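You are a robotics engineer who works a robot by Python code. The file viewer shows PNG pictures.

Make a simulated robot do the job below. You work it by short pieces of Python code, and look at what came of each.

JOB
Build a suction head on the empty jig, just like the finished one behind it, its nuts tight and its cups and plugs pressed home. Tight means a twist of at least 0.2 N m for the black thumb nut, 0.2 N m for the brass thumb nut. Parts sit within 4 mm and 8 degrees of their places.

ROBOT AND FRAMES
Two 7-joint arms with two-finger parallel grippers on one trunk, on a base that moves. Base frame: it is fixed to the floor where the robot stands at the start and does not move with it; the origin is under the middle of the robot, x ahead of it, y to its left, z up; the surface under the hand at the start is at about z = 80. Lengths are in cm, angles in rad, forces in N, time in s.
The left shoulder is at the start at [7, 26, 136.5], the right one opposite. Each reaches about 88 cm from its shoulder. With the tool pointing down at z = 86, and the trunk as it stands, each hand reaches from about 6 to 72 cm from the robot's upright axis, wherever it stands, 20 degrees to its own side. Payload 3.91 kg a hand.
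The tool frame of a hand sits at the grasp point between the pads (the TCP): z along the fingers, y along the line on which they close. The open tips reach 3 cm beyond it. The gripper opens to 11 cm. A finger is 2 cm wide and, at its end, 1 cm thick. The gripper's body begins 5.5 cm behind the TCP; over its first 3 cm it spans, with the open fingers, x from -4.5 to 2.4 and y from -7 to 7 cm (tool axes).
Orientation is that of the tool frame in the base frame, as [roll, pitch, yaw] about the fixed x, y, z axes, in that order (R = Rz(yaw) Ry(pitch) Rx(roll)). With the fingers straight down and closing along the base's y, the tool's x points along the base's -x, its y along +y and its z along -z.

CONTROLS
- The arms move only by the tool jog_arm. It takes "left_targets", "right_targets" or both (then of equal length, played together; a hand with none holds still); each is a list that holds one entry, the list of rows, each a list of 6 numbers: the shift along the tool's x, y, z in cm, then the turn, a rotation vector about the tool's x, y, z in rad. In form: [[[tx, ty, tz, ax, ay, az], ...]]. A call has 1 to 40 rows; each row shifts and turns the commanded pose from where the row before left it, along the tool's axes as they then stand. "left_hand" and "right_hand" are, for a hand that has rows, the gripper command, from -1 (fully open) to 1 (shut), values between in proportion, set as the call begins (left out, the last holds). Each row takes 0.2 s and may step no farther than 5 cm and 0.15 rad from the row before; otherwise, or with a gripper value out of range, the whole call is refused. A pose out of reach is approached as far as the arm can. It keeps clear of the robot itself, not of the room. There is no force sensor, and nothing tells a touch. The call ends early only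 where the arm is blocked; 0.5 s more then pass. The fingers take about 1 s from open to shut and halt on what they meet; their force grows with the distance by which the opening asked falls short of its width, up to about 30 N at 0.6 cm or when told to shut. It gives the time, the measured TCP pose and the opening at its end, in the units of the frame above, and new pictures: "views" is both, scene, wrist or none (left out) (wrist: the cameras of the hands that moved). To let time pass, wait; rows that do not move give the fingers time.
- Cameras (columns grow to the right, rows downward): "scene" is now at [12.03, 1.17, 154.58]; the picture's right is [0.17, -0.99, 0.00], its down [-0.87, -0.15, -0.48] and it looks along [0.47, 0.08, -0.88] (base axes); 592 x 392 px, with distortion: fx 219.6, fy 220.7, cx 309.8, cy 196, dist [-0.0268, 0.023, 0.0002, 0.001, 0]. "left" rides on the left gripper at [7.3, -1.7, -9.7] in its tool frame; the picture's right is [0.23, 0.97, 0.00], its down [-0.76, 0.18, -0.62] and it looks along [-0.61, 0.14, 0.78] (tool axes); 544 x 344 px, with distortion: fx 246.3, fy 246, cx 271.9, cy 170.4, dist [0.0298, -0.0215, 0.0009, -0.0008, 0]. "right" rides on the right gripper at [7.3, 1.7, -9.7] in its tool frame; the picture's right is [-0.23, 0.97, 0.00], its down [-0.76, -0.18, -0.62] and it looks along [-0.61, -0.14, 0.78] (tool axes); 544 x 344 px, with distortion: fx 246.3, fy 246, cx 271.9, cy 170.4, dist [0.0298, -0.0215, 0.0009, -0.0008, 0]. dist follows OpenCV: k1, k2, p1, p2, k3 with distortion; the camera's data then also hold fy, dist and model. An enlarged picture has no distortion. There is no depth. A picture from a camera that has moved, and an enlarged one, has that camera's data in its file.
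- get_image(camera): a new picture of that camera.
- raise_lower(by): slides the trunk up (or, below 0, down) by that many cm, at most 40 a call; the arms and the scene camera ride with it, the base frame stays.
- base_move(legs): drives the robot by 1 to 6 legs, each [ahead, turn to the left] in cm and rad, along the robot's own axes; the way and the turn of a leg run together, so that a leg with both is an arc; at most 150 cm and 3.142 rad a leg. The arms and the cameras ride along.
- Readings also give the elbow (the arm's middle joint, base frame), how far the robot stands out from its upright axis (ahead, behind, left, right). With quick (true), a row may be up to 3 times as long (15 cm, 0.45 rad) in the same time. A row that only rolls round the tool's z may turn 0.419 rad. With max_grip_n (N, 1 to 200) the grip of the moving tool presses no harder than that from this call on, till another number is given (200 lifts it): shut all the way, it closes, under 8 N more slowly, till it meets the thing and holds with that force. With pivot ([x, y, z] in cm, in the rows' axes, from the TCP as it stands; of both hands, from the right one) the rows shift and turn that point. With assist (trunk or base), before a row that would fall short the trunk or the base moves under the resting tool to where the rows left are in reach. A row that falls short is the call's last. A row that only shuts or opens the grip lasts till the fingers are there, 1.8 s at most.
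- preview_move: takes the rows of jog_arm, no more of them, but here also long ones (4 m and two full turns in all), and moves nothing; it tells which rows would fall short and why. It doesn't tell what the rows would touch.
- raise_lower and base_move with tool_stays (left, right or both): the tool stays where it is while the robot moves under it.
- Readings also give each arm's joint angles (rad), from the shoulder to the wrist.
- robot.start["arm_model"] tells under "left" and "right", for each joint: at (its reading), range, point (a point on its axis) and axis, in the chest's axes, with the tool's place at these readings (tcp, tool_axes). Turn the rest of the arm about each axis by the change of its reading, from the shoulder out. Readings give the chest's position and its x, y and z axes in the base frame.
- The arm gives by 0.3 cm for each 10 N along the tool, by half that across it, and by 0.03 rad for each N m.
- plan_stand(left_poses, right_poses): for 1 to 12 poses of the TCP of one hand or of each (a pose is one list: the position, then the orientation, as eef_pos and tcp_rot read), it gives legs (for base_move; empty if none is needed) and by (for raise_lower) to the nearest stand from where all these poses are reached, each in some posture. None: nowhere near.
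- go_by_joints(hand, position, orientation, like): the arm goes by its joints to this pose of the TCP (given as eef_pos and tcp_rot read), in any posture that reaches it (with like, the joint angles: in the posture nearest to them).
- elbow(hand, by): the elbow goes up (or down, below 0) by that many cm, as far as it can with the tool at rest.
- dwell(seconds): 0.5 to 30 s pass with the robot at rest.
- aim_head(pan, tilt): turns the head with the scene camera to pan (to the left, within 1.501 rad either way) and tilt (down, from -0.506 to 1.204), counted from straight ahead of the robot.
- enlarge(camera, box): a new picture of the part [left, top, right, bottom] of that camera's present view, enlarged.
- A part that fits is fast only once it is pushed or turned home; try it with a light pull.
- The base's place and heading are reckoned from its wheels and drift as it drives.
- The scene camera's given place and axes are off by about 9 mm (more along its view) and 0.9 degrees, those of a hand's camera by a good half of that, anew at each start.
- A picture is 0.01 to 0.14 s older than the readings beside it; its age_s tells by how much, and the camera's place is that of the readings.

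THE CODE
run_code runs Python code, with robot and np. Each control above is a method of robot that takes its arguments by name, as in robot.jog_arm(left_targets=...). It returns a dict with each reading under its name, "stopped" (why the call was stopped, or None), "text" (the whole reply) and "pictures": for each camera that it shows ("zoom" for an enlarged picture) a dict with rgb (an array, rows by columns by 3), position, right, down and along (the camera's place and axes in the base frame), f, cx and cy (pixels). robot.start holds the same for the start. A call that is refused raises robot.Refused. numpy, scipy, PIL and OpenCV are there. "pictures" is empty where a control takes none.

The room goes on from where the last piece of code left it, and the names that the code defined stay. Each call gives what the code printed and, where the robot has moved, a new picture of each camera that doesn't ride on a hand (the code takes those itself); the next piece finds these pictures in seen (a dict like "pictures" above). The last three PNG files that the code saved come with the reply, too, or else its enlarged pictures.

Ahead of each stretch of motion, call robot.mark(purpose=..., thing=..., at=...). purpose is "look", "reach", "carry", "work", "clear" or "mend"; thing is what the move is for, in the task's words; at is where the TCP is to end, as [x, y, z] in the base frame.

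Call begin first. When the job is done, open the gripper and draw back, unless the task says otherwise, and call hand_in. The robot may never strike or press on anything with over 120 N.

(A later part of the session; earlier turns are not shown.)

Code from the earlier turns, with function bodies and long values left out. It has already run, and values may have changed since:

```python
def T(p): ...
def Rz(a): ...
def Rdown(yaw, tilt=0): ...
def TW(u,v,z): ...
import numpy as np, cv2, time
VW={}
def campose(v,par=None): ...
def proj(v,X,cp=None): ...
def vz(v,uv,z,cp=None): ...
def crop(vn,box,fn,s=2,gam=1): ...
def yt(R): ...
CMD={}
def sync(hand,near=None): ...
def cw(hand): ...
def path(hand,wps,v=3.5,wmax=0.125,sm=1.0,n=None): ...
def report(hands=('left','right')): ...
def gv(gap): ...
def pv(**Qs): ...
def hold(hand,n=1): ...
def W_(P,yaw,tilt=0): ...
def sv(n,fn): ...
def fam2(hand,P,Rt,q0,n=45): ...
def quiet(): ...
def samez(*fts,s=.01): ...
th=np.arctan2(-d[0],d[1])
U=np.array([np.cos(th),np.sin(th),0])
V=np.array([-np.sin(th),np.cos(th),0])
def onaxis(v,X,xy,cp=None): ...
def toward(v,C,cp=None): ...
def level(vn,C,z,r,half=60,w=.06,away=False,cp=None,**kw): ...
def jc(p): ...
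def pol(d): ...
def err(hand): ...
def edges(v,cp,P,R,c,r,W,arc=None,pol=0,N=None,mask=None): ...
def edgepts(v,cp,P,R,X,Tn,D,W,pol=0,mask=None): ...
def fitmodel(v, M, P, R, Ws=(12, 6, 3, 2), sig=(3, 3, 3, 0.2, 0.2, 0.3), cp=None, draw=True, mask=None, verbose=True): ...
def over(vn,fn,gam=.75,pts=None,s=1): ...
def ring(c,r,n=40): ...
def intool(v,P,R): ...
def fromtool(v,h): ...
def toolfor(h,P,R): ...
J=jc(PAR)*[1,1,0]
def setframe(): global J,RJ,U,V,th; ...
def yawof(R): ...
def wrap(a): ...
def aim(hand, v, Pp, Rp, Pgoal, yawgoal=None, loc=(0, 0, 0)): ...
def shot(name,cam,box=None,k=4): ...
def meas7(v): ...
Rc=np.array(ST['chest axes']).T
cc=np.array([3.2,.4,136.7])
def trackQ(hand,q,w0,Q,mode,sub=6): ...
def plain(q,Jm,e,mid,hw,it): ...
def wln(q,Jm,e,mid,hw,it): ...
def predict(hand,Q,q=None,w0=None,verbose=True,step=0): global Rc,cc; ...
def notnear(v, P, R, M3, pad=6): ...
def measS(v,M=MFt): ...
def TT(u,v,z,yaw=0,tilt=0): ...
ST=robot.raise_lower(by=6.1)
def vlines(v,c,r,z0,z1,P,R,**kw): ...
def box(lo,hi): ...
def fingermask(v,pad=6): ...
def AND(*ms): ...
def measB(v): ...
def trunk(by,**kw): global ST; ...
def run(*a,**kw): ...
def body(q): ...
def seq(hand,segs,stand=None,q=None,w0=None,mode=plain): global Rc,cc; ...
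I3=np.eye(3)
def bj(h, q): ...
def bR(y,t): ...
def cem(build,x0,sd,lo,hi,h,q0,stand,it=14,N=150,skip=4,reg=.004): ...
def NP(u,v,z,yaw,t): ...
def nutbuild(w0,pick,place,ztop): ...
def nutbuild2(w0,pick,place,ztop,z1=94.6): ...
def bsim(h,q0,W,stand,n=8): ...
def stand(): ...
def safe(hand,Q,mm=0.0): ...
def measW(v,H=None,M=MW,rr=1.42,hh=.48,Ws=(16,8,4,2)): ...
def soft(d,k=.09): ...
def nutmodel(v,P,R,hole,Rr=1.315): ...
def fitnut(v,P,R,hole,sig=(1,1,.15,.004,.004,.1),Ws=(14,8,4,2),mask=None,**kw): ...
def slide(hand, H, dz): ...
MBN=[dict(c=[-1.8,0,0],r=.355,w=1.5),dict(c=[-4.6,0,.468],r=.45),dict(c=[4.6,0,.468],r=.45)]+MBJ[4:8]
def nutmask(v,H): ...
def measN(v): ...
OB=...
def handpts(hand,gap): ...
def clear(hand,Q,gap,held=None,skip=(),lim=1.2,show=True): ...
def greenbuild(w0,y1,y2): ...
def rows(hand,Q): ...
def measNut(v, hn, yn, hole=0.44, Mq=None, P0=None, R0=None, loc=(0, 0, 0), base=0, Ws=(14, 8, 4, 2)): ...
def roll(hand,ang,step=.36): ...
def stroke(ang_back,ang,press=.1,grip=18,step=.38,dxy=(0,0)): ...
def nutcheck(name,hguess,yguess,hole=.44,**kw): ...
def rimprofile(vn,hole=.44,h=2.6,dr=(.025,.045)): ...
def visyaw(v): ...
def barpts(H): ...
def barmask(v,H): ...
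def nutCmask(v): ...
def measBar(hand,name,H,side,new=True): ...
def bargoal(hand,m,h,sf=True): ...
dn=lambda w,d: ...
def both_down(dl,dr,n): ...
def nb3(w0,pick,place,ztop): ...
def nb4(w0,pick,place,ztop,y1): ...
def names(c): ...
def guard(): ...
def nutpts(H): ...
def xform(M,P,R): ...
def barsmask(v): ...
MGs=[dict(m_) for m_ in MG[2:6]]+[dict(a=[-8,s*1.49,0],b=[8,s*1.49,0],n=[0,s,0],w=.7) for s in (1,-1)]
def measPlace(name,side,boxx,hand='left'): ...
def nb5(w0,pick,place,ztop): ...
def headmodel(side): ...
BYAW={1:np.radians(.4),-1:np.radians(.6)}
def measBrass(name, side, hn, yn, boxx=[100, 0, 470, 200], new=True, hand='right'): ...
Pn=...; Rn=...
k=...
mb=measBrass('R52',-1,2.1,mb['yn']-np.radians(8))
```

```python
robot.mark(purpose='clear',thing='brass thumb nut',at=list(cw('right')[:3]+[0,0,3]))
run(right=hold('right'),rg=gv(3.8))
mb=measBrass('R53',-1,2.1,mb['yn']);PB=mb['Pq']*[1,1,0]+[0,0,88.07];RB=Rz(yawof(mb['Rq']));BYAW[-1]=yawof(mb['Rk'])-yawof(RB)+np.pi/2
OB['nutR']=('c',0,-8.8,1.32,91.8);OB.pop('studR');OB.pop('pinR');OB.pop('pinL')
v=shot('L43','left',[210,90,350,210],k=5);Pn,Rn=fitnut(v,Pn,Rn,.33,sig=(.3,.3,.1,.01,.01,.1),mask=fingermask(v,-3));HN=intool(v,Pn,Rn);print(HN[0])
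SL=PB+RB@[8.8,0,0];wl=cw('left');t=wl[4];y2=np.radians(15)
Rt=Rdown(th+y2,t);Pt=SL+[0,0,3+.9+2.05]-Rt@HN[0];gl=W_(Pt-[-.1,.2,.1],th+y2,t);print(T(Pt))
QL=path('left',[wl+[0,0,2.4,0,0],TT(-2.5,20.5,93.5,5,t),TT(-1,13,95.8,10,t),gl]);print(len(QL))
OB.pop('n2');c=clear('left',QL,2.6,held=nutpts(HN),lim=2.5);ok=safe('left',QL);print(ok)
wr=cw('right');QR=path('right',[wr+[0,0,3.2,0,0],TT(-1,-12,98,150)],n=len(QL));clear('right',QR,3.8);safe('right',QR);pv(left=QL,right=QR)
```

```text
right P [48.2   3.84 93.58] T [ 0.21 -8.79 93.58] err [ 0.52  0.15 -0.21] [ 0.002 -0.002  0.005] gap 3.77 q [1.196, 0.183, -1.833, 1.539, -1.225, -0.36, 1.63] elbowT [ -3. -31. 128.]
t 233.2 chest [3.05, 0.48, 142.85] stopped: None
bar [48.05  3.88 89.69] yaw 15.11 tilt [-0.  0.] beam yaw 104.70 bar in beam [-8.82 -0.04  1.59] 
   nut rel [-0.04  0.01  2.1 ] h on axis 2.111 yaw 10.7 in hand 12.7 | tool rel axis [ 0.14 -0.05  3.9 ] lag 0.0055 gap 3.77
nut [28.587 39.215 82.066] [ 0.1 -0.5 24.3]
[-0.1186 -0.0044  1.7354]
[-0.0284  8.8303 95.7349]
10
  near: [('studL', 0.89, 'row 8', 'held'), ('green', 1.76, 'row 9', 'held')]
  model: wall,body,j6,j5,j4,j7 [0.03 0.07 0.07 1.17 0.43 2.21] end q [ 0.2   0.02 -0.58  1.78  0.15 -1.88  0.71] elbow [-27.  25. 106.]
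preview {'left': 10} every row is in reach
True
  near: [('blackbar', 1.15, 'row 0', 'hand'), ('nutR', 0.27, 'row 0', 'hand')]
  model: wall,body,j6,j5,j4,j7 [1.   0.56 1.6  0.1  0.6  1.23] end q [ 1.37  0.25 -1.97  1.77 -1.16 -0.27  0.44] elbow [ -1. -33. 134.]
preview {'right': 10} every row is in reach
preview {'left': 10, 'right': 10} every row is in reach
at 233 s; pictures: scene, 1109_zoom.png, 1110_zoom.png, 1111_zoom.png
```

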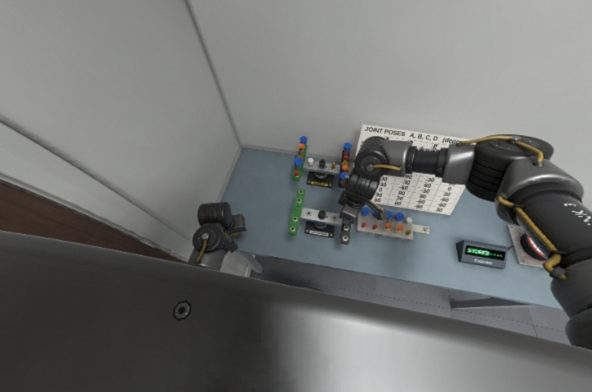

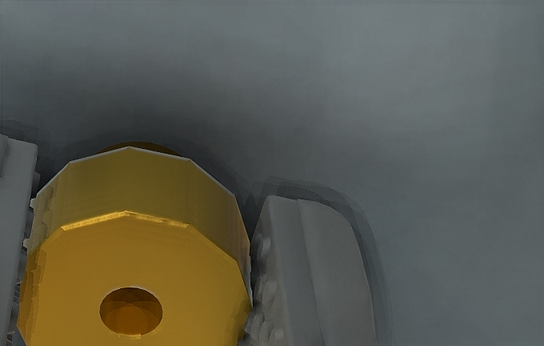

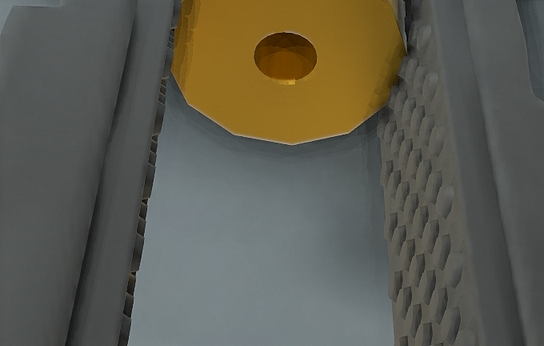

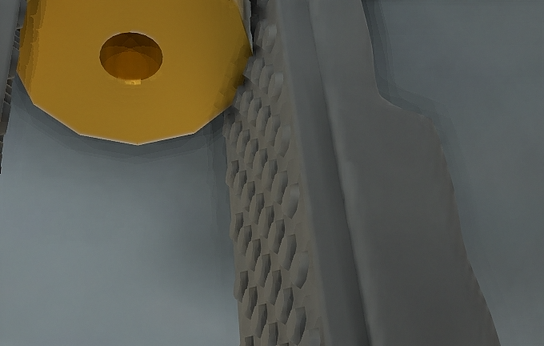

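```python
QL=path('left',[wl+[0,0,2.4,0,0],TT(-2.5,20.5,93.5,0,t),TT(-1,13,95.8,8,t),gl],n=14);QR=path('right',[wr+[0,0,3.4,0,0],TT(-1,-12,98,150)],n=14)
print(np.c_[np.array([T(q[:3]) for q in QR]),np.degrees(QR[:,3]-th)].round(1)[:4])
c=clear('left',QL,2.6,held=nutpts(HN),lim=2.5);pv(left=QL,right=QR)
if safe('left',QL) and c>.8:
    robot.mark(purpose='carry',thing='brass thumb nut',at=list(gl[:3]))
    run(left=QL,right=QR)
    mp=measPlace('L44',1,[0,0,380,200]);over('L44','o.png',pts=proj(mp[0],np.vstack([ring(mp[3]+[0,0,1.6],.35,24),ring(mp[3]+[0,0,3],.2,16)])))
```

```text
[[-0.3 -8.8 94.3 72.3]
 [-0.3 -8.8 96.7 73.4]
 [-0.4 -9.1 97.3 79.4]
 [-0.5 -9.4 97.3 86.5]]
  near: [('studL', 0.89, 'row 12', 'held'), ('green', 1.76, 'row 13', 'held')]
preview {'left': 14, 'right': 14} every row is in reach
  model: wall,body,j6,j5,j4,j7 [0.03 0.06 0.07 1.17 0.43 2.21] end q [ 0.2   0.01 -0.58  1.79  0.14 -1.88  0.71] elbow [-27.  24. 106.]
preview {'left': 14} every row is in reach
left P [43.32 21.04 95.72] T [ 0.07  9.08 95.72] err [-0.07  0.47  0.09] [-0.005  0.     0.003] gap 2.42 q [0.19, 0.012, -0.559, 1.796, 0.136, -1.883, 0.703] elbowT [-27.  24. 106.]
right P [48.26  0.59 97.74] T [ -0.6  -11.94  97.74] err [ 0.38  0.16 -0.26] [ 0.001 -0.003  0.007] gap 3.77 q [1.408, 0.232, -2.04, 1.758, -1.096, -0.25, 0.436] elbowT [ -1. -33. 135.]
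t 236.4 chest [3.19, 0.43, 142.79] stopped: None
 nut in hand [-0.1423 -0.0054  1.7813] -> [-0.112  -0.0114  1.7354]
fit L44 P [45.815 12.362 88.082] rpy [  0.05   0.05 104.63] sd [0.02  0.009 0.032 0.003 0.003 0.002] 6:-0.1/0.2 0:0.0/0.0 24:0.0/0.2 0:0.0/0.0 36:1.2/1.2 20:0.0/0.1 39:0.5/0.6 0:0.0/0.0 12:-0.1/0.2
 nut bottom rel stud base (u,v,z) [0.083 0.305 3.939] tilt [-0.25  0.1 ]
at 236 s; pictures: scene, o.png
```

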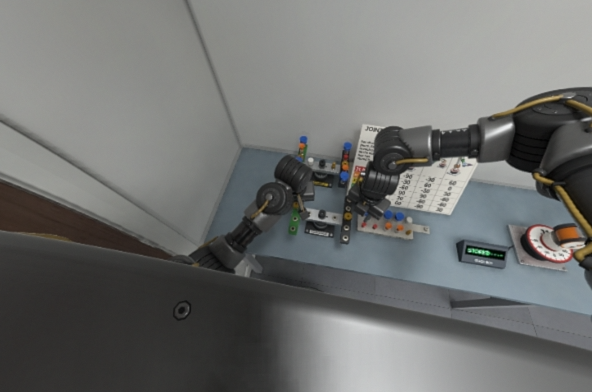

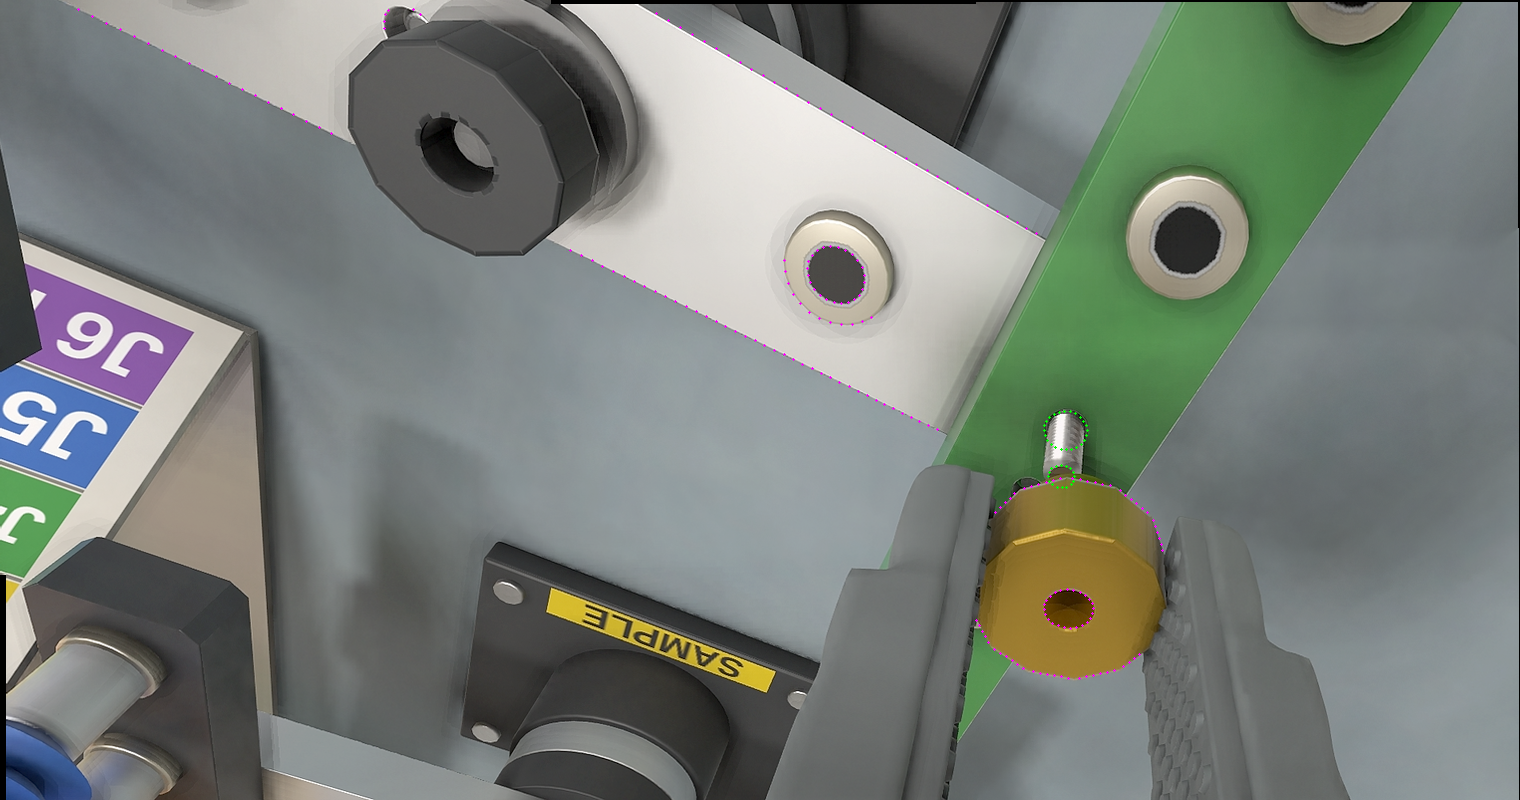

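```python
HN=slide('left',HN,1.76-HN[0][2]);v,P,R,S=mp;P,R=fromtool(v,slide('left',intool(v,P,R),.025))
wl=cw('left');w=aim('left',v,P,R,S+[0,0,3.27],None,(0,0,-2));w[:3]=wl[:3]+soft(w[:3]-wl[:3],.06)
run(left=np.array([(wl+w)/2,w]))
mp=measPlace('L45',1,[0,0,380,200]);over('L45','o.png',pts=proj(mp[0],ring(mp[3]+[0,0,1.6],.35,24)))
w=cw('left');pv(left=np.array([dn(w,.3),dn(w,.62),dn(w,1.1)]))
```

```text
offset of part [-0.014 -0.329 -0.646] yaw 0.00 deg
left P [43.44 20.7  95.07] T [ 0.1   8.72 95.07] err [0.06 0.4  0.08] [-0.003  0.     0.002] gap 2.42 q [0.187, 0.01, -0.565, 1.777, 0.136, -1.862, 0.707] elbowT [-27.  24. 106.]
t 237.2 chest [3.24, 0.41, 142.76] stopped: None
 nut in hand [-0.1382 -0.0047  1.7745] -> [-0.1287 -0.0066  1.76  ]
fit L45 P [45.726 12.297 88.09 ] rpy [  0.06   0.06 104.63] sd [0.018 0.009 0.031 0.003 0.003 0.002] 11:0.2/0.4 0:0.0/0.0 24:-0.2/0.6 0:0.0/0.0 39:0.7/0.7 23:0.2/0.3 35:0.4/0.4 2:0.2/0.3 12:0.2/0.4
 nut bottom rel stud base (u,v,z) [0.093 0.025 3.263] tilt [-0.22 -0.01]
preview {'left': 3} every row is in reach
at 237 s; pictures: scene, o.png
```

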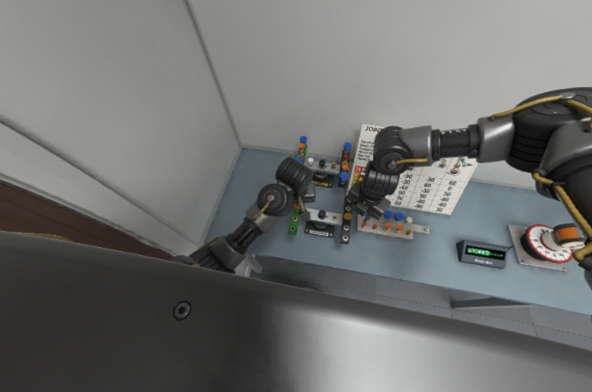

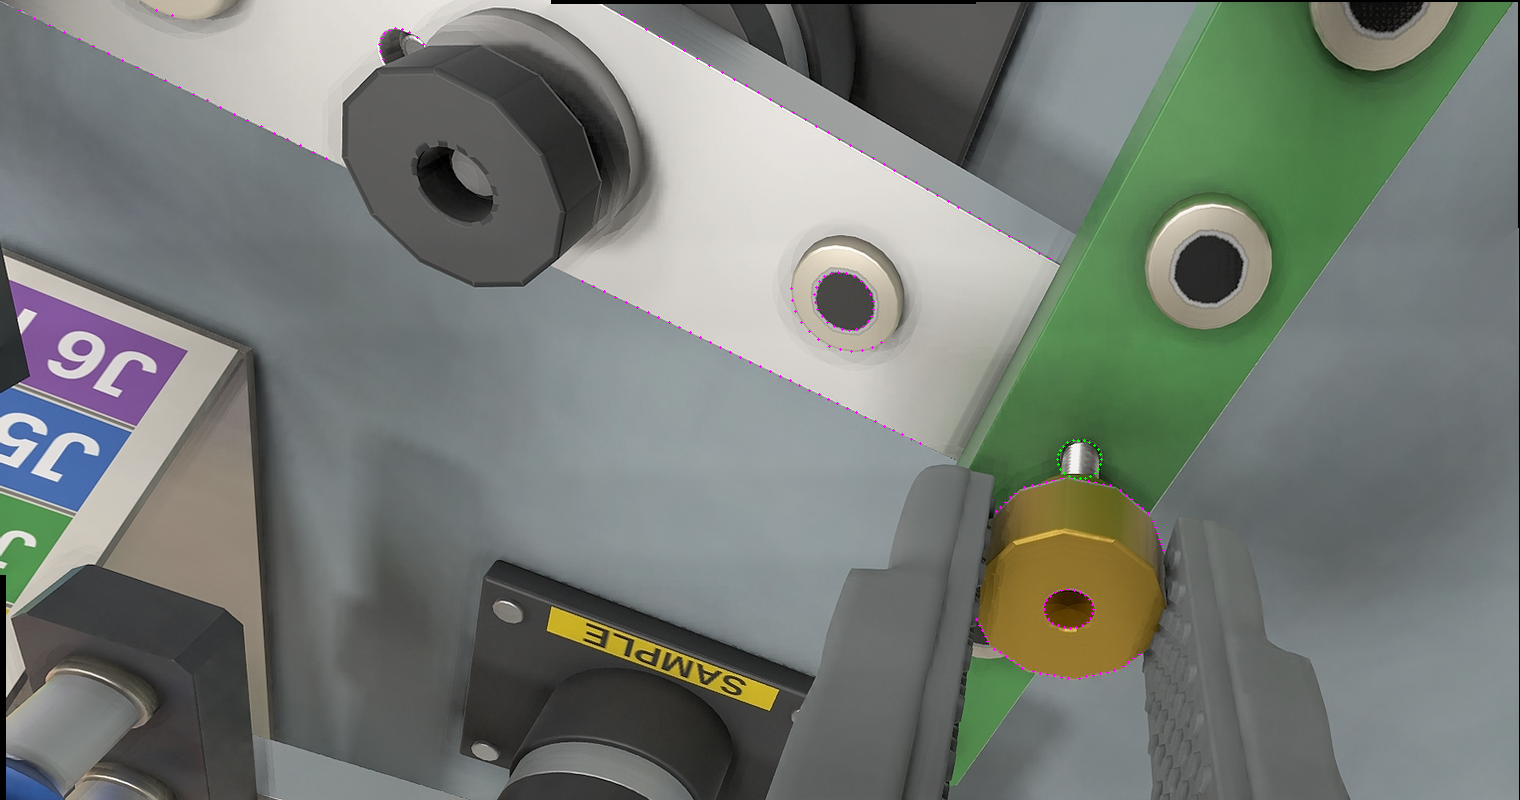

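```python
w=cw('left');w[:2]-=(.08*U+.02*V)[:2]
robot.mark(purpose='carry',thing='brass thumb nut',at=list(w[:3]-[0,0,1.1]))
run(left=np.array([dn(w,.08),dn(w,.2),dn(w,.45),dn(w,.7)]))
mp=measPlace('L46',1,[0,0,380,200]);z1=(mp[1]+mp[2]@[0,0,-2]-mp[3])[2]
if z1<2.72:
    w=cw('left');run(left=np.array([dn(w,.2),dn(w,z1-2.12)]));mp=measPlace('L47',1,[0,0,380,200])
over(mp[0]['name'],'o.png')
```

```text
left P [43.18 20.75 94.27] T [-0.14  8.84 94.27] err [-0.13  0.49 -0.02] [-0.004 -0.     0.002] gap 2.42 q [0.178, 0.012, -0.565, 1.761, 0.136, -1.838, 0.707] elbowT [-27.  24. 106.]
t 238.3 chest [3.22, 0.42, 142.76] stopped: None
 nut in hand [-0.1366 -0.0036  1.772 ] -> [-0.1287 -0.0052  1.76  ]
fit L46 P [45.787 12.374 88.063] rpy [  0.06   0.06 104.63] sd [0.018 0.009 0.029 0.003 0.003 0.002] 9:-0.1/0.4 0:0.0/0.0 24:-0.2/0.6 0:0.0/0.0 42:0.6/0.6 19:0.1/0.1 33:0.4/0.4 4:1.4/1.4 12:0.2/0.4
 nut bottom rel stud base (u,v,z) [-0.033  0.048  2.49 ] tilt [-0.28 -0.01]
left P [43.34 20.69 93.96] T [-0.    8.74 93.96] err [0.03 0.43 0.04] [-0.004 -0.     0.002] gap 2.42 q [0.175, 0.012, -0.564, 1.758, 0.136, -1.829, 0.705] elbowT [-27.  25. 106.]
t 239.1 chest [3.27, 0.38, 142.76] stopped: None
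 nut in hand [-0.1068 -0.009   1.8054] -> [-0.0771 -0.0149  1.76  ]
fit L47 P [45.817 12.261 88.082] rpy [  0.07   0.07 105.02] sd [0.017 0.009 0.027 0.003 0.003 0.002] 11:-0.0/0.5 5:-0.2/0.3 24:-0.2/0.7 0:0.0/0.0 44:0.5/0.5 19:0.1/0.1 32:0.5/0.5 5:1.7/1.7 12:0.1/0.2
 nut bottom rel stud base (u,v,z) [-0.036  0.007  2.177] tilt [-0.24 -0.04]
at 239 s; pictures: scene, o.png
```

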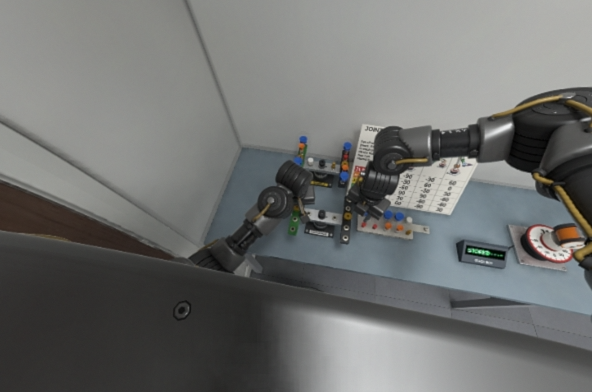

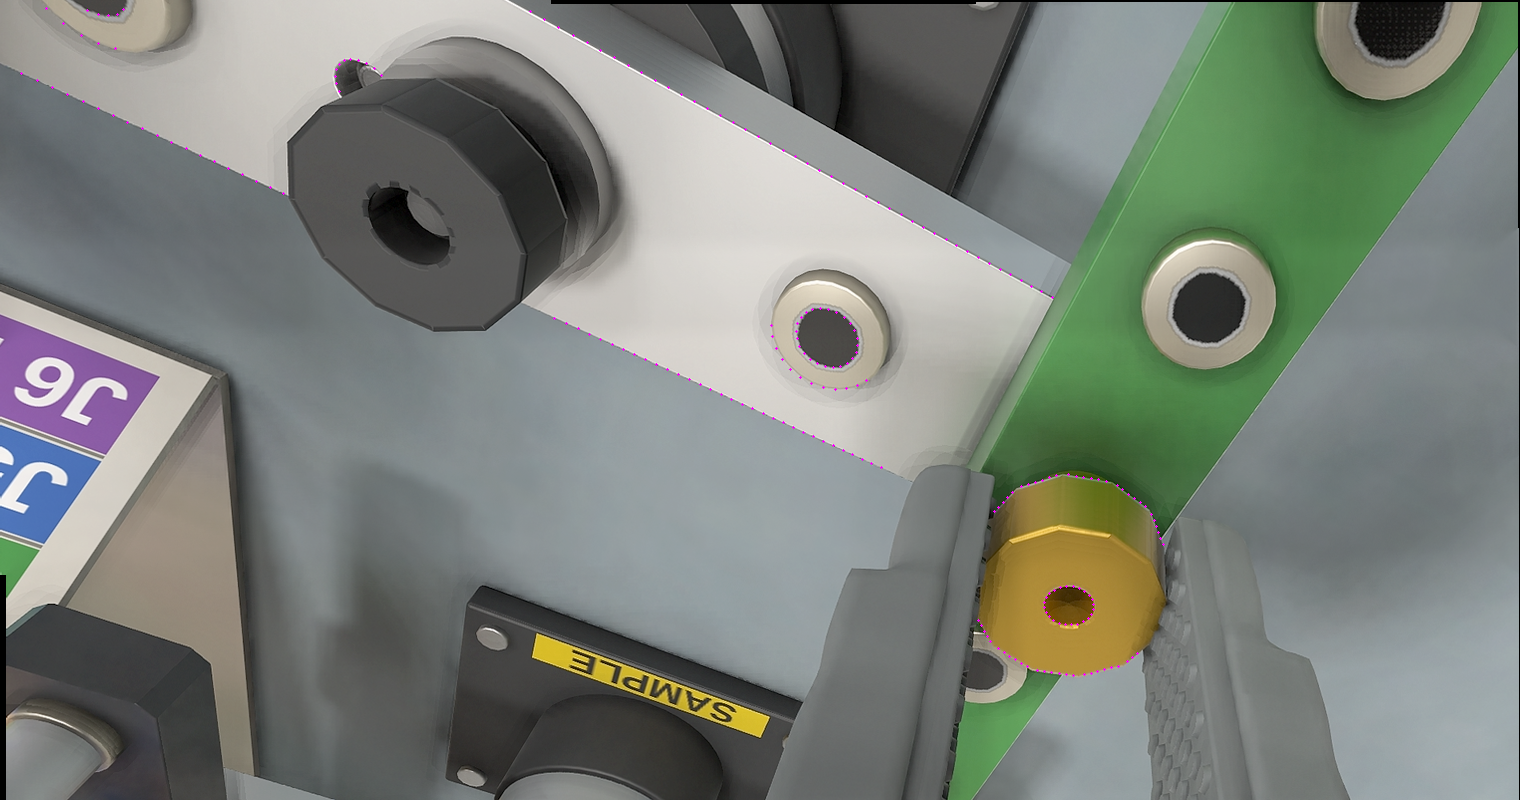

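```python
guard()
qr=np.array(ST['right_joint angles']);wr=cw('right');st=stand();print(st)
def turned(w,dh,dz=0):
    c=np.array([3.0,.7,0]);w=w.copy();w[:3]=c+Rz(dh)@(w[:3]-c);w[3]+=dh;w[2]+=dz;return w
def trial(seqs,dh,dz):
    s=(st[0],st[1],st[2]+dh,st[3]+dz);out=[]
    for S_ in seqs:
        W=[turned(wr,dh,dz)]+S_;M,q=bsim('right',qr,np.array([W]),s);out.append(np.nan_to_num(M[0,8:,1:6].min(0),nan=-9))
    return out
nut=[TT(0,8.8,97,250),TT(0,8.8,94,340),TT(0,8.8,94,240),TT(0,8.8,94,130),TT(0,8.8,94,30)]
farG=[TT(0,0,100,180),TT(7.2,8.8,99,180),TT(7.2,8.8,94,180)]
nearG=[TT(0,0,100,180),TT(-7.2,8.8,99,180),TT(-7.2,8.8,93,180)]
tray=[TT(0,-12,100,120),TT(6.3,-16,95,110),TT(6.3,-16,85,110),TT(6.3,-16,92,110),TT(6.3,-32,92,110),TT(6.3,-32,85,110)]
for dz in (0,-6,-12):
  for dh in (0,.1,.15,.2,.3):
    o=trial([nut,farG,nearG,tray],dh,dz);print(dz,dh,' | '.join(' '.join('%5.2f'%x for x in m_) for m_ in o))
```

```text
(np.float64(3.2), np.float64(0.4), np.float64(0.25506879537379556), np.float64(142.74999999999997))
0 0 -0.19  1.36 -0.04  0.73  0.52 | -0.09  1.71  0.28  0.46  2.61 |  0.03  1.79  0.22  0.82  2.69 |  0.56  1.73  0.21  0.62  1.97
0 0.1 -0.07  1.39 -0.06  0.90  0.55 |  0.08  1.84  0.28  0.71  2.72 |  0.13  1.74  0.22  0.71  2.60 |  0.70  1.69  0.22  0.52  1.90
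0 0.15 -0.01  1.41 -0.07  0.95  0.54 |  0.16  1.81  0.28  0.71  2.77 |  0.18  1.71  0.22  0.65  2.55 |  0.77  1.66  0.23  0.46  1.86
0 0.2  0.05  1.43 -0.07  0.89  0.47 |  0.24  1.79  0.28  0.65  2.73 |  0.23  1.69  0.22  0.60  2.50 |  0.83  1.64  0.24  0.42  1.83
0 0.3  0.18  1.46 -0.05  0.78  0.34 |  0.39  1.74  0.28  0.55  2.66 |  0.33  1.64  0.22  0.50  2.41 |  0.96  1.59  0.25  0.32  1.77
-6 0 -0.13  1.53 -0.14  0.92  0.51 | -0.02  1.74  0.21  0.71  2.71 |  0.04  1.83  0.16  0.70  2.59 |  0.62  1.79  0.14  0.50  1.87
-6 0.1 -0.01  1.56 -0.13  0.88  0.40 |  0.14  1.82  0.21  0.65  2.73 |  0.14  1.79  0.16  0.59  2.50 |  0.76  1.74  0.15  0.39  1.79
-6 0.15  0.06  1.57 -0.13  0.82  0.33 |  0.21  1.85  0.21  0.60  2.69 |  0.19  1.77  0.16  0.54  2.45 |  0.83  1.71  0.15  0.34  1.75
-6 0.2  0.12  1.59 -0.11  0.76  0.26 |  0.28  1.86  0.21  0.54  2.65 |  0.24  1.75  0.16  0.48  2.40 |  0.89  1.69  0.16  0.29  1.71
-6 0.3  0.25  1.61 -0.08  0.65  0.14 |  0.42  1.82  0.21  0.43  2.56 |  0.34  1.70  0.16  0.38  2.30 |  1.01  1.64  0.17  0.19  1.65
-12 0 -0.07  1.66 -0.19  0.89  0.38 |  0.02  1.69  0.15  0.69  2.77 |  0.06  1.90  0.12  0.62  2.52 |  0.67  1.81  0.08  0.41  1.80
-12 0.1  0.06  1.71 -0.17  0.78  0.25 |  0.17  1.76  0.15  0.57  2.67 |  0.16  1.87  0.12  0.51  2.42 |  0.79  1.76  0.09  0.30  1.71
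-12 0.15  0.12  1.73 -0.15  0.73  0.18 |  0.24  1.78  0.15  0.51  2.63 |  0.21  1.85  0.12  0.45  2.37 |  0.84  1.74  0.09  0.25  1.67
-12 0.2  0.19  1.74 -0.13  0.67  0.12 |  0.31  1.81  0.15  0.46  2.58 |  0.26  1.83  0.12  0.40  2.32 |  0.90  1.72  0.10  0.19  1.63
-12 0.3  0.32  1.76 -0.09  0.56 -0.00 |  0.45  1.86  0.15  0.34  2.49 |  0.35  1.79  0.13  0.29  2.22 |  1.03  1.67  0.10  0.09  1.55
at 239 s; pictures: none, as the robot has not moved
```

```python
ql=np.array(ST['left_joint angles']);wl=cw('left');OB['nutL']=('c',0,8.8,1.32,92.25);OB.pop('studL')
for tgt in [TT(-16,24,92,15,.15),TT(-18,22,92,15,.2),TT(-18,22,92,35,.2),TT(-20,20,90,30,.25),TT(-15,27,92,15,.15),TT(-20,25,90,20,.2)]:
    W=[wl,wl+[0,0,2.2,0,0],TT(-5,14,96,15,.15),tgt];M,q=bsim('left',ql,np.array([W]),st)
    print(np.r_[T(tgt[:3]),np.degrees(tgt[3]-th)].round(0),M[0,:,:6].min(0).round(2),q.round(2),'after turn',T(turned(tgt,.18)[:3]).round(1))
```

```text
[-16.  24.  92.  15.] [-0.16  0.1   0.06  1.14  0.15  2.2 ] [[-0.36  0.29 -0.37  2.22  0.25 -1.66  0.49]] after turn [-20.7  28.7  92. ]
[-18.  22.  92.  15.] [-0.29  0.1   0.06  1.24  0.11  2.05] [[-0.32  0.47 -0.6   2.25  0.13 -1.61  0.88]] after turn [-22.3  26.3  92. ]
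[-18.  22.  92.  35.] [-0.33  0.1   0.06  1.23  0.13  1.58] [[-0.23  0.52 -0.72  2.23  0.12 -1.69  1.35]] after turn [-22.3  26.3  92. ]
[-20.  20.  90.  30.] [-0.41  0.1   0.06  1.25  0.17  1.21] [[-0.07  0.63 -1.03  2.19 -0.05 -1.63  1.72]] after turn [-23.9  24.   90. ]
[-15.  27.  92.  15.] [-0.12  0.1   0.06  1.07  0.16  2.2 ] [[-0.38  0.2  -0.21  2.2   0.31 -1.66  0.24]] after turn [-20.3  31.8  92. ]
[-20.  25.  90.  20.] [-0.32  0.1   0.06  1.19  0.14  2.05] [[-0.43  0.49 -0.54  2.22  0.2  -1.5   0.87]] after turn [-24.8  28.9  90. ]
at 239 s; pictures: none, as the robot has not moved
```

```python
for tgt in [TT(-3,23.5,91,5,.1),TT(-3,23.5,91,-10,.1),TT(-4,23,91,-5,.15),TT(-2,23.5,92,0,.12)]:
    W=[wl,wl+[0,0,2.2,0,0],TT(-1,15,96,8,.12),tgt];M,q=bsim('left',ql,np.array([W]),st)
    print(np.r_[T(tgt[:3]),np.degrees(tgt[3]-th)].round(0),M[0,:,:6].min(0).round(2),M[0,-1,:2].round(2),q.round(2),'after turn',T(turned(tgt,.2)[:3]).round(1))
def port(u,v_,y): return [TT(0,-8,100,y),TT(u,v_,100,y),TT(u,v_,93,y)]
for dh in (.15,.2):
  for y in (20,90,160,180,200,270,340):
    o=trial([port(-7.2,-8.8,y),port(7.2,-8.8,y),port(7.2,8.8,y),port(-7.2,8.8,y),port(0,4.6,y)],dh,0);print(dh,y,' | '.join(' '.join('%5.2f'%x for x in m_[[0,2,3,4]]) for m_ in o))
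```

```text
[-3. 24. 91.  5.] [0.05 0.1  0.06 1.25 0.45 2.2 ] [0.06 0.11] [[-0.04  0.05 -0.13  1.88  0.12 -1.74  0.12]] after turn [-8.5 31.2 91. ]
[ -3.  24.  91. -10.] [0.06 0.06 0.06 1.25 0.45 2.2 ] [0.1  0.06] [[-0.05 -0.   -0.05  1.88  0.05 -1.74 -0.15]] after turn [-8.5 31.2 91. ]
[-4. 23. 91. -5.] [0.05 0.08 0.06 1.25 0.43 2.2 ] [0.08 0.08] [[-0.1   0.02 -0.1   1.93  0.07 -1.68 -0.04]] after turn [-9.3 30.5 91. ]
[-2. 24. 92.  0.] [0.06 0.09 0.06 1.25 0.45 2.2 ] [0.07 0.09] [[-0.02  0.03 -0.11  1.89  0.09 -1.75  0.03]] after turn [-7.5 31.4 92. ]
0.15 20  0.71 -0.04  0.27 -0.19 |  0.69  0.03  0.54  0.12 |  0.19  0.03  0.59  0.10 |  0.25 -0.04  0.52 -0.17 |  0.37  0.01  0.54  0.05
0.15 90  0.68  0.08  0.26  1.01 |  0.67  0.15  0.53  1.31 |  0.18  0.14  0.57  1.29 |  0.22  0.06  0.51  1.02 |  0.35  0.11  0.53  1.23
0.15 160  0.64  0.22  0.26  2.22 |  0.64  0.27  0.51  2.49 |  0.16  0.25  0.55  2.47 |  0.19  0.17  0.49  2.20 |  0.32  0.22  0.51  2.41
0.15 180  0.63  0.26  0.25  2.56 |  0.63  0.31  0.51  2.71 |  0.15  0.29  0.55  2.75 |  0.18  0.20  0.49  2.53 |  0.31  0.26  0.51  2.74
0.15 200  0.61  0.30  0.25  2.73 |  0.61  0.35  0.51  2.39 |  0.15  0.32  0.54  2.43 |  0.17  0.24  0.49  2.75 |  0.30  0.30  0.51  2.65
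0.15 270  0.54  0.46  0.25  1.55 |  0.56  0.50  0.49  1.25 |  0.12  0.45  0.53  1.32 |  0.12  0.38  0.47  1.58 |  0.25  0.43  0.49  1.51
0.15 340  0.45  0.63  0.24  0.38 |  0.49  0.67  0.48  0.12 |  0.08  0.59  0.52  0.22 |  0.05  0.53  0.46  0.41 |  0.19  0.59  0.48  0.38
0.2 20  0.75 -0.03  0.22 -0.24 |  0.76  0.04  0.49  0.07 |  0.27  0.04  0.53  0.05 |  0.30 -0.04  0.47 -0.23 |  0.43  0.02  0.49 -0.00
0.2 90  0.73  0.09  0.22  0.97 |  0.74  0.15  0.48  1.27 |  0.26  0.14  0.52  1.25 |  0.27  0.06  0.46  0.96 |  0.41  0.12  0.48  1.18
0.2 160  0.69  0.22  0.21  2.18 |  0.71  0.27  0.46  2.46 |  0.24  0.26  0.50  2.44 |  0.24  0.17  0.45  2.15 |  0.38  0.23  0.46  2.37
0.2 180  0.68  0.25  0.21  2.52 |  0.69  0.31  0.46  2.74 |  0.23  0.29  0.50  2.77 |  0.23  0.20  0.44  2.48 |  0.37  0.26  0.46  2.70
0.2 200  0.66  0.30  0.21  2.76 |  0.68  0.35  0.46  2.41 |  0.22  0.32  0.49  2.48 |  0.22  0.24  0.44  2.79 |  0.36  0.30  0.46  2.69
0.2 270  0.59  0.45  0.20  1.58 |  0.63  0.50  0.44  1.27 |  0.19  0.44  0.48  1.35 |  0.17  0.37  0.43  1.61 |  0.31  0.43  0.44  1.54
0.2 340  0.51  0.61  0.20  0.40 |  0.56  0.66  0.43  0.13 |  0.15  0.58  0.47  0.24 |  0.11  0.52  0.42  0.43 |  0.25  0.58  0.43  0.40
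at 239 s; pictures: none, as the robot has not moved
```

```python
robot.mark(purpose='clear',thing='brass thumb nut',at=list(TW(-3,24,91.5)))
run(left=hold('left'),lg=gv(4.0),quiet=True)
wl=cw('left');QL=path('left',[wl+[0,0,2.3,0,0],TT(-1,15,96,6,.12),TT(-3,24,91.5,0,.1)],v=3);QL=np.vstack([wl+[0,0,1.2,0,0],wl+[0,0,2.1,0,0],QL[1:]]);print(np.array([T(q[:3]) for q in QL]).round(1))
c=clear('left',QL[1:],4,lim=2)
if safe('left',QL):
    run(left=QL)
    def turnbase(dh):
        global ST,cc,Rc
        p0=np.array(ST['robot x, y, heading'],float);ST=robot.base_move(legs=[[0,dh]]);p1=np.array(ST['robot x, y, heading'],float);a=p1[2]-p0[2];Ra=Rz(a)
        f=lambda X: np.r_[p1[:2],0]+Ra@(X-np.r_[p0[:2],0])
        for hd in CMD: CMD[hd]['w'][:3]=f(CMD[hd]['w'][:3]);CMD[hd]['w'][3]+=a;CMD[hd]['R']=Ra@CMD[hd]['R']
        cc=f(cc);Rc=Ra@Rc;print(p0,p1,ST['stopped']);report()
    print(CMD['left'].keys(),cc,Rc)
```

```text
[[-0.1  8.3 95.1]
 [-0.1  8.3 96. ]
 [-0.2  9.  95.9]
 [-0.5 11.4 96.1]
 [-0.9 14.2 96. ]
 [-1.4 16.8 95.1]
 [-1.9 19.2 93.9]
 [-2.5 21.7 92.6]
 [-2.9 23.7 91.7]
 [-3.  24.  91.5]]
  near: [('green', 1.43, 'row 0', 'hand'), ('nutL', 0.27, 'row 0', 'hand')]
  model: wall,body,j6,j5,j4,j7 [0.06 0.09 0.07 1.25 0.44 2.2 ] end q [-0.04  0.03 -0.09  1.9   0.1  -1.75  0.01] elbow [-35.  27. 105.]
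preview {'left': 10} every row is in reach
left P [36.24 35.18 91.64] T [-3.   24.6  91.64] err [-0.16  0.57  0.14] [-0.003 -0.002  0.   ] gap 4.0 q [-0.045, 0.028, -0.073, 1.904, 0.105, -1.759, -0.01] elbowT [-36.  27. 105.]
t 242.1 chest [3.22, 0.41, 142.76] stopped: None
dict_keys(['w', 'R']) [  3.2    0.4  142.75] [[ 0.9676 -0.2523  0.0003]
 [ 0.2523  0.9676 -0.0004]
 [-0.0002  0.0004  1.    ]]
at 242 s; pictures: scene
```

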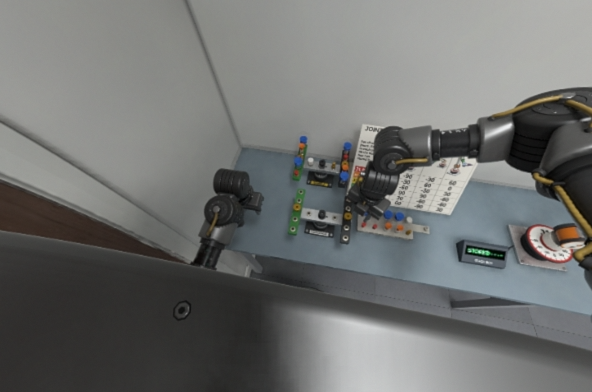

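```python
Q=path('right',[TT(0,0,97.5,240),TT(0,8.8,97,330),TT(0,8.8,94,330)],wmax=.14);pv(right=Q)
Q=path('right',[TT(0,0,99,170),TT(7.2,8.8,99,180),TT(7.2,8.8,93,180)],wmax=.14);pv(right=Q)
```

```text
preview {'right': 25} every row is in reach
preview {'right': 11} right hand would fall short: row 9, 10, 11 (row 9: joint 2 at its end (1 is at the shoulder); short by 0.6 cm and 0.0 rad; the last pose is in reach with the trunk moved by -5.0 cm; with assist the robot looks for a place from which the rows are in reach)
at 242 s; pictures: scene
```

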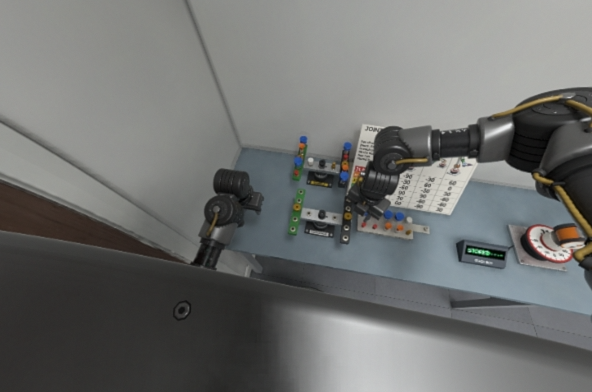

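```python
robot.mark(purpose='reach',thing='brass thumb nut',at=list(turned(cw('right'),.16)[:3]))
turnbase(.16);print(stand())
v=shot('R54','right',[0,0,544,230],k=3);sv('R54','o.png')
```

```text
[3.01  0.69  0.256] [3.52  0.6   0.412] None
left P [30.22 40.02 91.58] T [-7.52 30.86 91.58] err [-1.01  0.73  0.08] [-0.003 -0.001  0.006] gap 4.0 q [-0.044, 0.03, -0.075, 1.904, 0.105, -1.759, -0.009] elbowT [-40.  27. 105.]
right P [47.58  7.89 97.68] T [ 0.69 -4.73 97.68] err [-0.31  0.58 -0.32] [-0.003 -0.002  0.008] gap 3.77 q [1.408, 0.229, -2.04, 1.756, -1.1, -0.246, 0.44] elbowT [  4. -25. 135.]
t 243.6 chest [3.16, 0.49, 142.77] stopped: None
(np.float64(3.7527494944775315), np.float64(0.34304149591723243), np.float64(0.4110687953737956), np.float64(142.74999999999997))
at 244 s; pictures: scene, o.png
```

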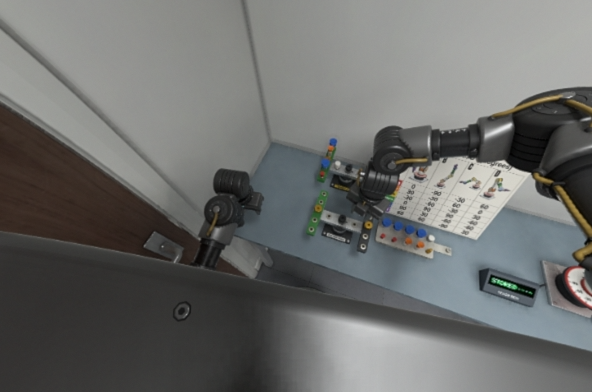

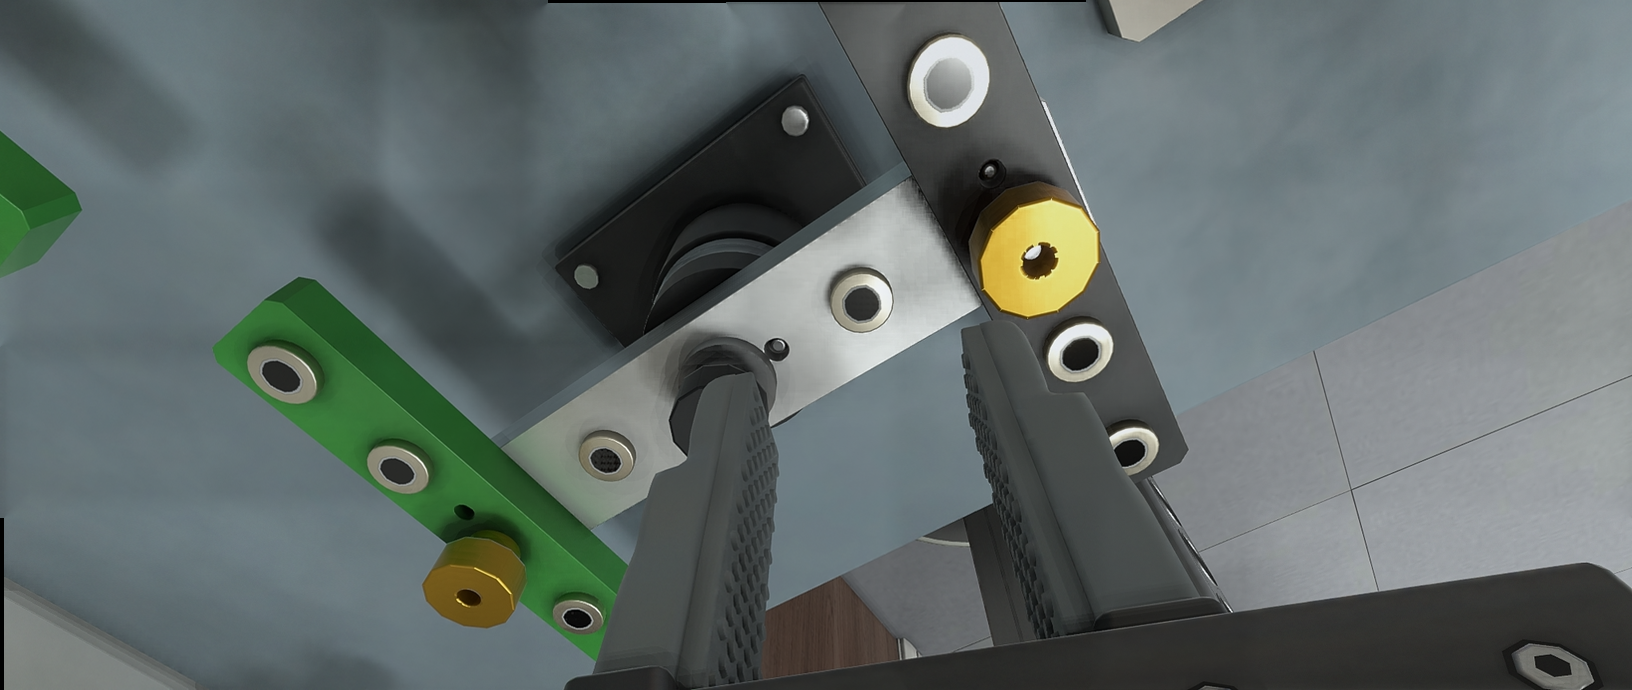

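```python
r=robot.get_image(camera='scene');print({k:r[k] for k in r if k in('left_eef_pos','right_eef_pos','chest position','robot x, y, heading')})
MH=MBN+xform(MGs,[8.8,0,1.6],Rz(-np.pi/2+BYAW[1]))+xform(MGs,[-8.8,0,1.6],Rz(-np.pi/2+BYAW[-1]))
def brassmask(v): return AND(*[notnear(v,PB+RB@[s*8.8,0,1.6],I3,np.vstack([ring([0,0,2.5],1.4),ring([0,0,.9],1.4),ring([0,0,0],.9)]),8) for s in (1,-1)])
v=VW['R54'];Pq,Rq=fitmodel(v,MH,PB,RB,Ws=(30,16,8,4,2),sig=(1,1,.4,.005,.005,.03),mask=AND(fingermask(v),nutCmask(v),brassmask(v)))
print('head moved in the frame by',(Pq-PB).round(2),np.degrees(yawof(Rq)-yawof(RB)));over('R54','o.png')
v=shot('S12','scene',[110,190,260,290],k=6);sv('S12','o2.png')
```

```text
{}
fit R54 P [45.641 12.347 88.047] rpy [  0.21  -0.05 105.19] sd [0.01  0.007 0.021 0.002 0.002 0.001] 22:0.1/0.2 24:-0.6/0.6 24:0.1/0.5 36:0.3/0.3 22:-0.2/1.2 43:0.8/0.8 46:-0.1/0.1 0:0.0/0.0 14:0.2/0.3 24:0.2/0.2 24:0.1/0.3 33:-0.0/0.1 40:-0.0/0.1 0:0.0/0.0 10:-0.1/0.7 24:-0.2/0.9 0:0.0/0.0 22:-0.0/0.2 35:-0.1/0.3
head moved in the frame by [-0.14 -0.05 -0.02] 0.4928463681315221
at 244 s; pictures: o.png, o2.png
```

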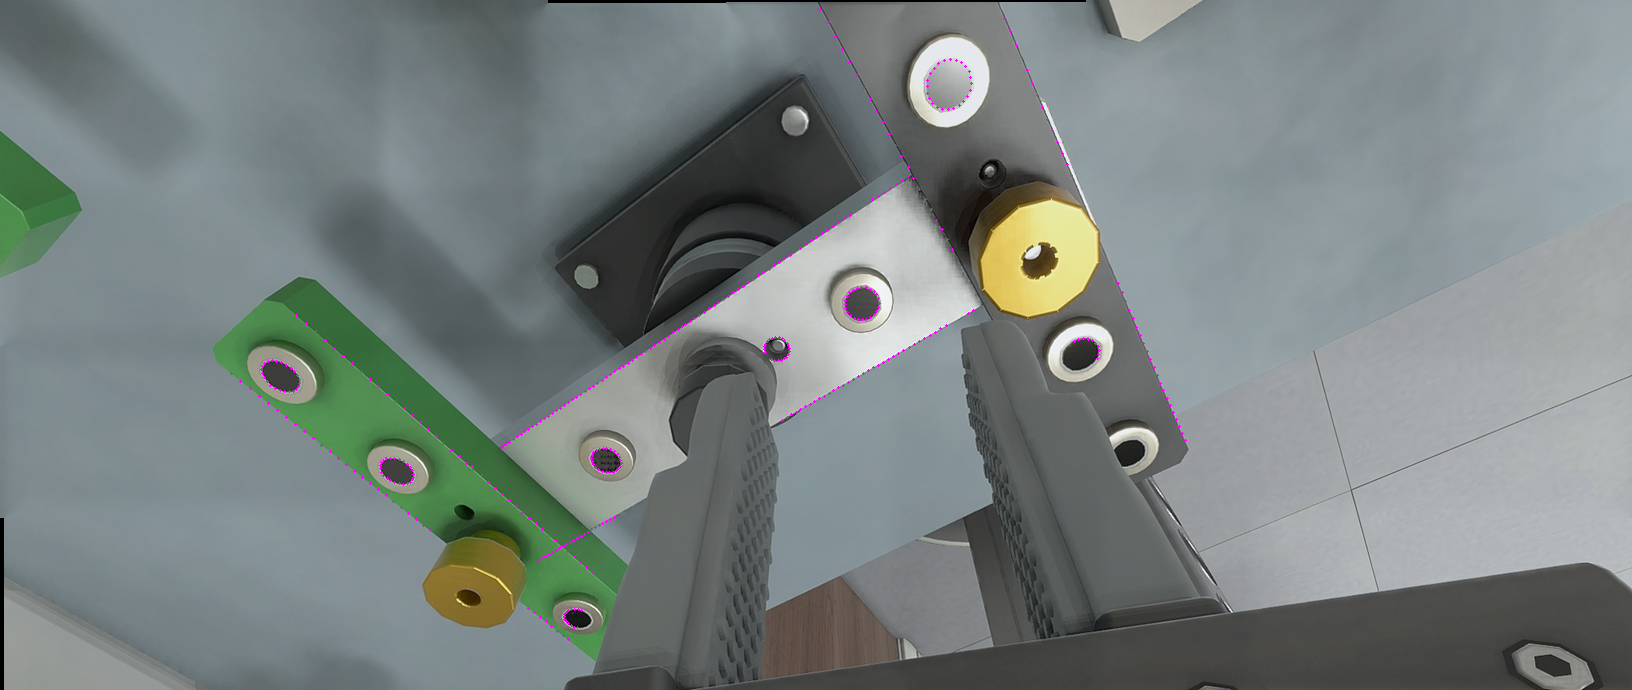

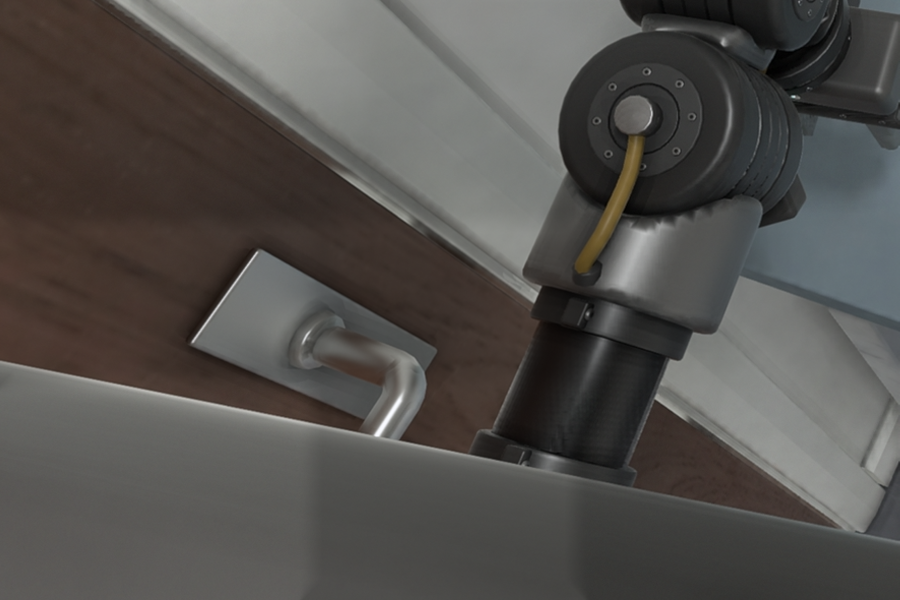

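```python
v=VW['S12'];o=campose(v)[0]
for vd in (42.5,44,46):
    d=vz(v,(318,340),100)-o;s=(vd-(o-J)@V)/(d@V);X=o+s*d;print('rose',T(X).round(1),'bend',T(vz(v,(402,372),X[2])).round(1),'lever',T(vz(v,(383,428),X[2])).round(1))
print('elbow',T(np.array(ST['left_elbow'])))
off=np.array([-.68,.25,0])
for hd in CMD: CMD[hd]['w'][:3]+=off
cc[:2]=[3.16,.47];PB=Pq*[1,1,0]+[0,0,88.07];RB=Rz(yawof(Rq));report();print(stand())
# the left nut's yaw
Pn,Rn=fitnut(VW['R54'],PB+RB@[8.8,0,4.1],Rz(np.radians(15.4+15+15)),.33,sig=(.1,.1,.3,.01,.01,.2));print(Pn-PB-RB@[8.8,0,1.6])
```

```text
rose [-28.7  42.5 102.5] bend [-28.8  38.3 102.5] lever [-31.   37.7 102.5]
rose [-28.6  44.  100.4] bend [-28.6  39.6 100.4] lever [-31.   39.  100.4]
rose [-28.5  46.   97.5] bend [-28.5  41.4  97.5] lever [-30.9  40.7  97.5]
elbow [-39.6782  27.4883 105.18  ]
left P [30.22 40.02 91.58] T [-7.52 30.86 91.58] err [-0.33  0.48  0.08] [-0.003 -0.001  0.006] gap 4.0 q [-0.044, 0.03, -0.075, 1.904, 0.105, -1.759, -0.009] elbowT [-40.  27. 105.]
right P [47.58  7.89 97.68] T [ 0.69 -4.73 97.68] err [ 0.37  0.33 -0.32] [-0.003 -0.002  0.008] gap 3.77 q [1.408, 0.229, -2.04, 1.756, -1.1, -0.246, 0.44] elbowT [  4. -25. 135.]
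t 243.6 chest [3.16, 0.49, 142.77] stopped: None
(np.float64(3.16), np.float64(0.47), np.float64(0.4110687953737956), np.float64(142.74999999999997))
nut [43.368 20.844 92.191] [ 0.1  0.  48.5]
[0.0324 0.0047 2.5212]
at 244 s; pictures: none, as the robot has not moved
```

```python
st=stand();SL=PB+RB@[8.8,0,0];wr=cw('right');qr=np.array(ST['right_joint angles'])
for y in (348.1,318.1):
    gr=W_(np.r_[SL[:2],96.2]-[.35,.25,-.25],th+np.radians(y),0);w1=dn(gr,2.3)
    M,q=bsim('right',qr,np.array([[wr,gr,w1]+[w1-[0,0,0,np.radians(a),0] for a in (60,120,180,240,270,300,330)]]),st);print(y);print(M[0,7::8,1:6].round(2))
y=348.1;gr=W_(np.r_[SL[:2],96.2]-[.35,.25,-.25],th+np.radians(y),0)
QR=path('right',[gr],wmax=.14);print(len(QR));clear('right',QR,3.8);safe('right',np.vstack([QR,dn(gr,2.3)]))
w1=dn(gr,2.3);pv(right=np.vstack([QR[2::3],gr,w1,np.linspace(w1,w1-[0,0,0,np.radians(330),0],23)[1:]]))
```

```text
348.1
[[ 0.04  1.84  0.77  0.89  0.4 ]
 [ 0.03  1.85  0.78  0.95  0.38]
 [ 0.14  1.95  0.54  0.99  1.26]
 [ 0.22  1.84  0.33  1.03  2.17]
 [ 0.26  1.7   0.17  1.08  2.75]
 [ 0.29  1.55  0.03  1.05  1.8 ]
 [ 0.29  1.48 -0.03  1.03  1.31]
 [ 0.29  1.41 -0.08  1.01  0.83]
 [ 0.29  1.34 -0.12  0.99  0.34]]
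318.1
[[ 0.08  1.87  0.67  0.9   0.87]
 [ 0.07  1.88  0.69  0.96  0.84]
 [ 0.17  1.92  0.46  1.    1.73]
 [ 0.24  1.79  0.27  1.05  2.65]
 [ 0.28  1.65  0.11  1.08  2.26]
 [ 0.29  1.5  -0.01  1.04  1.3 ]
 [ 0.29  1.43 -0.06  1.02  0.82]
 [ 0.29  1.36 -0.11  1.    0.33]
 [ 0.28  1.29 -0.16  0.98 -0.17]]
26
  near: []
  model: wall,body,j6,j5,j4,j7 [1.   0.02 1.71 0.28 0.59 0.39] end q [ 1.56 -0.35 -2.56  1.42 -0.59  0.11 -2.53] elbow [ -1.  -6. 140.]
preview {'right': 27} every row is in reach
preview {'right': 32} every row is in reach
at 244 s; pictures: scene
```

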